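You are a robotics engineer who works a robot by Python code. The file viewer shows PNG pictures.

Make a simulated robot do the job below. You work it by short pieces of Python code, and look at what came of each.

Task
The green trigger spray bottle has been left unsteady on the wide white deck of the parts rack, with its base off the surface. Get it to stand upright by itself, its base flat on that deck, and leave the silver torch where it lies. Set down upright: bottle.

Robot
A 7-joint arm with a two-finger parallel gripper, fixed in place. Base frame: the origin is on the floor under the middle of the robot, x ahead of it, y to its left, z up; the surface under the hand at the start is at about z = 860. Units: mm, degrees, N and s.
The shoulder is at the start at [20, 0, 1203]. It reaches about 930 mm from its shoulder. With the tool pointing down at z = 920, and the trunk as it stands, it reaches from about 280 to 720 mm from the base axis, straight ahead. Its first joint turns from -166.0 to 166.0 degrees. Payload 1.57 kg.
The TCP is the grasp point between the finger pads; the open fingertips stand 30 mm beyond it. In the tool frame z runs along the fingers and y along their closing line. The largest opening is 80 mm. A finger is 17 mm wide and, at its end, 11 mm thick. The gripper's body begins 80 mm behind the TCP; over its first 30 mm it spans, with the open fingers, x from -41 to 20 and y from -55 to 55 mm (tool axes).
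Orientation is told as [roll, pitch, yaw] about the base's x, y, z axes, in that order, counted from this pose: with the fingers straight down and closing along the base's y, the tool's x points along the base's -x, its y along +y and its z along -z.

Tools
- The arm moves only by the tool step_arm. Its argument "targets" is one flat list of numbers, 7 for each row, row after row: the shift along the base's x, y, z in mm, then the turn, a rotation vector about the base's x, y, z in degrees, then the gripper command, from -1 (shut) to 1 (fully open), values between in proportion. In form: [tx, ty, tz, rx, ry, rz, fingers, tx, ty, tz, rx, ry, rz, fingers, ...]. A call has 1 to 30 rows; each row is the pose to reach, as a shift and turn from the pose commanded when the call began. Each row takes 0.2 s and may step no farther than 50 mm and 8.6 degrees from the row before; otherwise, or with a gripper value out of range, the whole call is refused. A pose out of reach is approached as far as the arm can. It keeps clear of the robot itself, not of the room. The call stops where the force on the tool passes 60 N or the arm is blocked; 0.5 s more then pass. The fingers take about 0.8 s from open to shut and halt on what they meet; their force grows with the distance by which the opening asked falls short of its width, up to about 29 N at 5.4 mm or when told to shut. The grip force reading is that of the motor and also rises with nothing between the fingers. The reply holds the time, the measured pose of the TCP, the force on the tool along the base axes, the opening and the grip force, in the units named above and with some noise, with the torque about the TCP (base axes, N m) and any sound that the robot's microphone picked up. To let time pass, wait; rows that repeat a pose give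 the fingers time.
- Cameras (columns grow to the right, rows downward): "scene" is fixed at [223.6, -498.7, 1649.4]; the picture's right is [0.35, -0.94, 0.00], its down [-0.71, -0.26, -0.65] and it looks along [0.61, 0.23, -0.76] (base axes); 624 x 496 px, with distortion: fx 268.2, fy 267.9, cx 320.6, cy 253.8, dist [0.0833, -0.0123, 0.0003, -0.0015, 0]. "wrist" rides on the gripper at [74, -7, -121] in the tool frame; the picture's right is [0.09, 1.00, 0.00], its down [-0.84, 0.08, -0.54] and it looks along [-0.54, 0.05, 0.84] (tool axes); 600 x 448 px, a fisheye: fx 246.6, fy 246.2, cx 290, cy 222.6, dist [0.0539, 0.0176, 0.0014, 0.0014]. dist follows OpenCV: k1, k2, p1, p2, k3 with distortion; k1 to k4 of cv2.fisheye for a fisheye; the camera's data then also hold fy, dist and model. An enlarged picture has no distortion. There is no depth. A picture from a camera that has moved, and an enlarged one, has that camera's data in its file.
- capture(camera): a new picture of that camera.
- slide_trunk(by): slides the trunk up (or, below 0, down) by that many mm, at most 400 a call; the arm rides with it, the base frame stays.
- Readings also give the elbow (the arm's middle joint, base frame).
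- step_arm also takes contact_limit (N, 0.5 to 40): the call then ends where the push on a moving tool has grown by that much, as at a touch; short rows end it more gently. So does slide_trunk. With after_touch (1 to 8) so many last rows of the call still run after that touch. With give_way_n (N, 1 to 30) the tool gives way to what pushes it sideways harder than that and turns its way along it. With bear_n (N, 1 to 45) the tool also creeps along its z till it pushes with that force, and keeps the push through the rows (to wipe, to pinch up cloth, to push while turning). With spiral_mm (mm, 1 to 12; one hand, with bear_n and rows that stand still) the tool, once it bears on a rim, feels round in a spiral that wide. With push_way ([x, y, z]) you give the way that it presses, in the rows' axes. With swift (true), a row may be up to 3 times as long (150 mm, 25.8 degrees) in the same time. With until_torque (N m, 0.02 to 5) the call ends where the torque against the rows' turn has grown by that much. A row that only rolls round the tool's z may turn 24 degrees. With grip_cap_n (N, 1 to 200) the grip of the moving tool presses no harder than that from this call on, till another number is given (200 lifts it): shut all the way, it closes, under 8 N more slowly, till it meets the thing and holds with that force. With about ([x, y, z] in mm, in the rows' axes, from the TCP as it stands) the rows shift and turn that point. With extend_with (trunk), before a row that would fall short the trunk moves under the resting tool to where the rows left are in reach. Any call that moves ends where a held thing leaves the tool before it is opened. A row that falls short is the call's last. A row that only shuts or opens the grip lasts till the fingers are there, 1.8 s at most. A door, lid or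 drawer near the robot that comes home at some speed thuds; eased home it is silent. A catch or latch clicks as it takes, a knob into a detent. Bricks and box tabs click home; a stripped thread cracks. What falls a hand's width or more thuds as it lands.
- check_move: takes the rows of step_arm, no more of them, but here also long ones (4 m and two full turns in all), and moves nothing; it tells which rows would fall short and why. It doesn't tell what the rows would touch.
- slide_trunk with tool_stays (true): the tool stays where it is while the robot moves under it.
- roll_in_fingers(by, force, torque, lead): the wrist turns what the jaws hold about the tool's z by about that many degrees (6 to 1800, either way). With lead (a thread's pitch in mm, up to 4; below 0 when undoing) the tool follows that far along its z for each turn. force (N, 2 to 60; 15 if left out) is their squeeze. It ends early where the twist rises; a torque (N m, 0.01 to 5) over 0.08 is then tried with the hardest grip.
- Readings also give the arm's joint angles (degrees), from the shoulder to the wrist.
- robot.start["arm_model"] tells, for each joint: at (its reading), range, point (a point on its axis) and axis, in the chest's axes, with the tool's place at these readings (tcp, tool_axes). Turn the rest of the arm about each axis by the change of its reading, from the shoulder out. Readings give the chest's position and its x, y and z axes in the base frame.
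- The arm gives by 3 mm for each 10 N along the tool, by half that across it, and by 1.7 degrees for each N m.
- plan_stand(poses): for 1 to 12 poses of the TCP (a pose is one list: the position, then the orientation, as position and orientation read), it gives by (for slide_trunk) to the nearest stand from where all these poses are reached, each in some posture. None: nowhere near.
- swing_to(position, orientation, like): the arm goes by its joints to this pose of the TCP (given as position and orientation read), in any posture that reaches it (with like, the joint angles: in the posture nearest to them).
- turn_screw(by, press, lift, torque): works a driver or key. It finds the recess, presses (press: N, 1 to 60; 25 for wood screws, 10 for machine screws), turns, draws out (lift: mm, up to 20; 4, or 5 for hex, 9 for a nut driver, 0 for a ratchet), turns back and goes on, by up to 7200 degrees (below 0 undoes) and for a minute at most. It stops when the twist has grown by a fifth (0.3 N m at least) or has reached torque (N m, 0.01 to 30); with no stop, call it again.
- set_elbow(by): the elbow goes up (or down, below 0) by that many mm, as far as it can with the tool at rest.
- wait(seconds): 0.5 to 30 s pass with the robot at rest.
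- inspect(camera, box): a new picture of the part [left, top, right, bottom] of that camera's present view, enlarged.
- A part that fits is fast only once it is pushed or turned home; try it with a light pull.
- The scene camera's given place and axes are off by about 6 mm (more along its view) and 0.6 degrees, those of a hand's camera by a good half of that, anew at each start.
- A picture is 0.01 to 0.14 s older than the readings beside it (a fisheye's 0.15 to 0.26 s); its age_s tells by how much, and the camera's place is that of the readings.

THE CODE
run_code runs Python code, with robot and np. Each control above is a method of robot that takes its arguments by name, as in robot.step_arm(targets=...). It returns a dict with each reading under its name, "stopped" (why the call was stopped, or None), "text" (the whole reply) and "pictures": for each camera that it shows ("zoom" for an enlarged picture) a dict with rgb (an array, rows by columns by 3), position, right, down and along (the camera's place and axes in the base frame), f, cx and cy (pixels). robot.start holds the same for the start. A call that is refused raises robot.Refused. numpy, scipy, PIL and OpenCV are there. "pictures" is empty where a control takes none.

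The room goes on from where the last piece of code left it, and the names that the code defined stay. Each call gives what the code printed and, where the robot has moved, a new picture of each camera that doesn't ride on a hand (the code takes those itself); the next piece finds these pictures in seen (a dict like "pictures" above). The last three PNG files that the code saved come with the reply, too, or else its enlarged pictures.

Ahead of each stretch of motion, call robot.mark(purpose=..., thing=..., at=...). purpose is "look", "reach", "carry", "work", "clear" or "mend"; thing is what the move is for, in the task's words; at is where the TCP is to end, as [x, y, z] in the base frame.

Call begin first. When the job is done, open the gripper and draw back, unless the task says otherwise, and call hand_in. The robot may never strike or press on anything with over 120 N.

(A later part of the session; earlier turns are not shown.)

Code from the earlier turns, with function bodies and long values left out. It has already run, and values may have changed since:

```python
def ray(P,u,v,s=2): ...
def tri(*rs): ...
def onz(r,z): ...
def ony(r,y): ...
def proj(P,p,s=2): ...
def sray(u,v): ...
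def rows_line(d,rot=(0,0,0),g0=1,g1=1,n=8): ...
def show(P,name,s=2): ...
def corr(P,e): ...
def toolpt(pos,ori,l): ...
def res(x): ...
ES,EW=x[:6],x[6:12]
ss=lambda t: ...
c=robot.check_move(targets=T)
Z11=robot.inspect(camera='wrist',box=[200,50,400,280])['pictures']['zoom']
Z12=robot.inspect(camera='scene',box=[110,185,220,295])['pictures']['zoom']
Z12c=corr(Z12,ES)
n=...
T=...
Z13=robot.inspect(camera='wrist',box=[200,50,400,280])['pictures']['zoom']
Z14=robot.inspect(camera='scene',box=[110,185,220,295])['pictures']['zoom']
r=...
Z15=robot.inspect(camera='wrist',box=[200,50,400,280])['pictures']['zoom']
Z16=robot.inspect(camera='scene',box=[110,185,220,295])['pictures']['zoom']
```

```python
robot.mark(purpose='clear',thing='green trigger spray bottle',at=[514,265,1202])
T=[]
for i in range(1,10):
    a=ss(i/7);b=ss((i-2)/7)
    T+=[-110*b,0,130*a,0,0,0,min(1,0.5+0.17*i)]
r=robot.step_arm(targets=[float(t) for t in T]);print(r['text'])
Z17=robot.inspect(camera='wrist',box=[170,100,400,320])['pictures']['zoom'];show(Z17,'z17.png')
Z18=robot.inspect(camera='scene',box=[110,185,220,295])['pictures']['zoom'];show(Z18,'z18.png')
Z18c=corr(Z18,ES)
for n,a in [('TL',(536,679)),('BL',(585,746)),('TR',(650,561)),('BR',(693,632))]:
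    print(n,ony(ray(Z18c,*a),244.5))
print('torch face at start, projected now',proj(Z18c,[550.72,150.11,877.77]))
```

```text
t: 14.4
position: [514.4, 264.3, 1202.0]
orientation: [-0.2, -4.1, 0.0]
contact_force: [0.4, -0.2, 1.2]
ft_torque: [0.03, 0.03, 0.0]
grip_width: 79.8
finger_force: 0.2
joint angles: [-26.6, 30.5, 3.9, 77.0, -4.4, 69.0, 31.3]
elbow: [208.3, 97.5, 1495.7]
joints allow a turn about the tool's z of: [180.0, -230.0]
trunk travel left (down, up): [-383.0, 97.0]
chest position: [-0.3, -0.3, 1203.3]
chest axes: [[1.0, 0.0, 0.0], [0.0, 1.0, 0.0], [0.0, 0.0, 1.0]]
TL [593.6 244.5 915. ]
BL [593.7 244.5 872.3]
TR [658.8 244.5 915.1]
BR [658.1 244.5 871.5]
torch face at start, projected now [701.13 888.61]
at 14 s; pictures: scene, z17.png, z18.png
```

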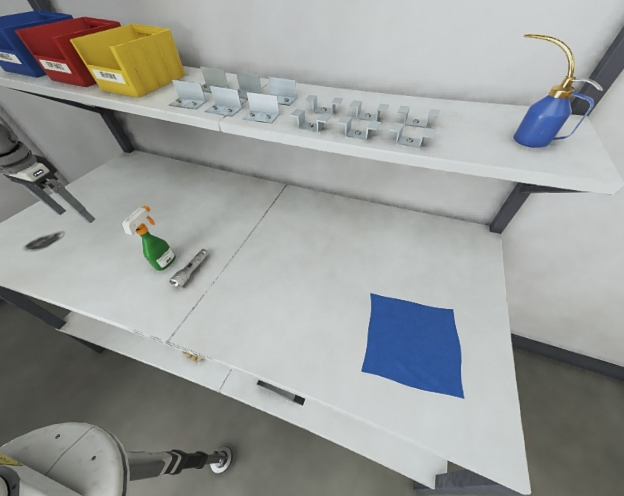

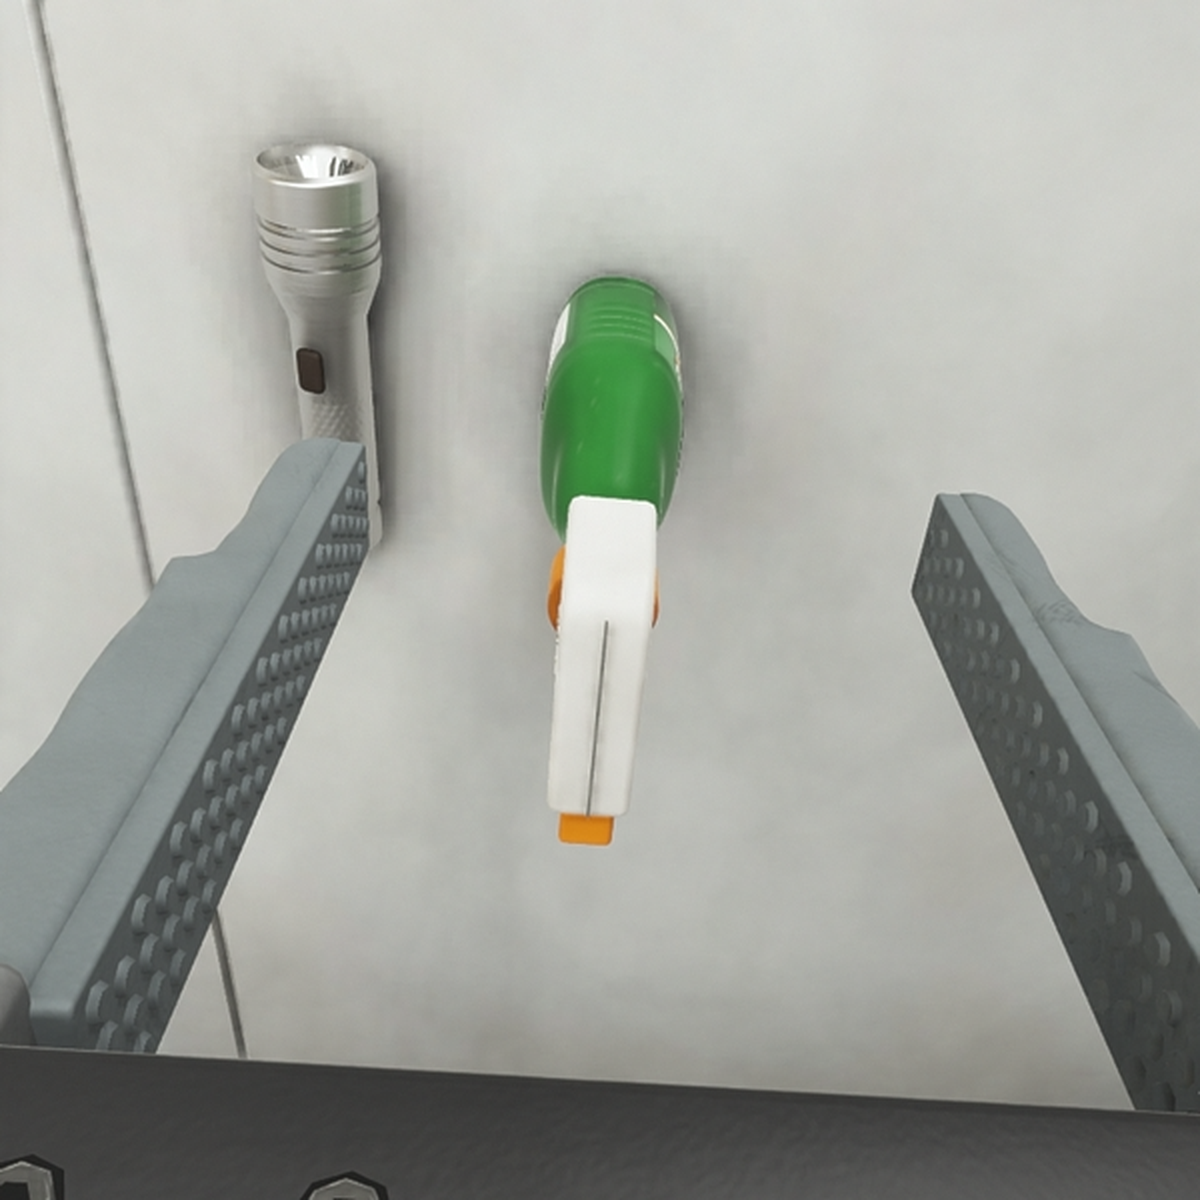

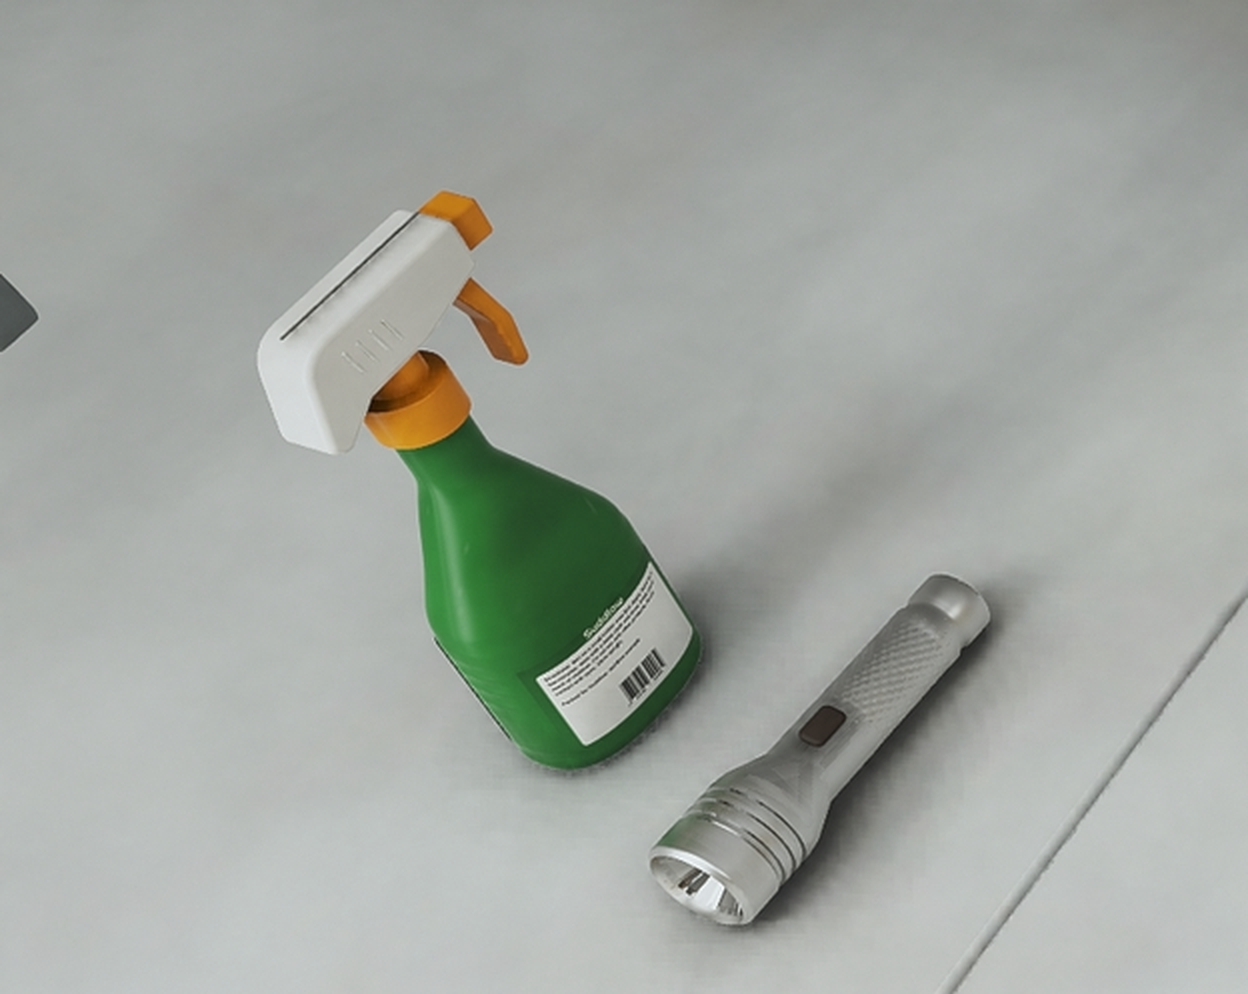

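Request:
hand_in()

```text
Handed in.
```

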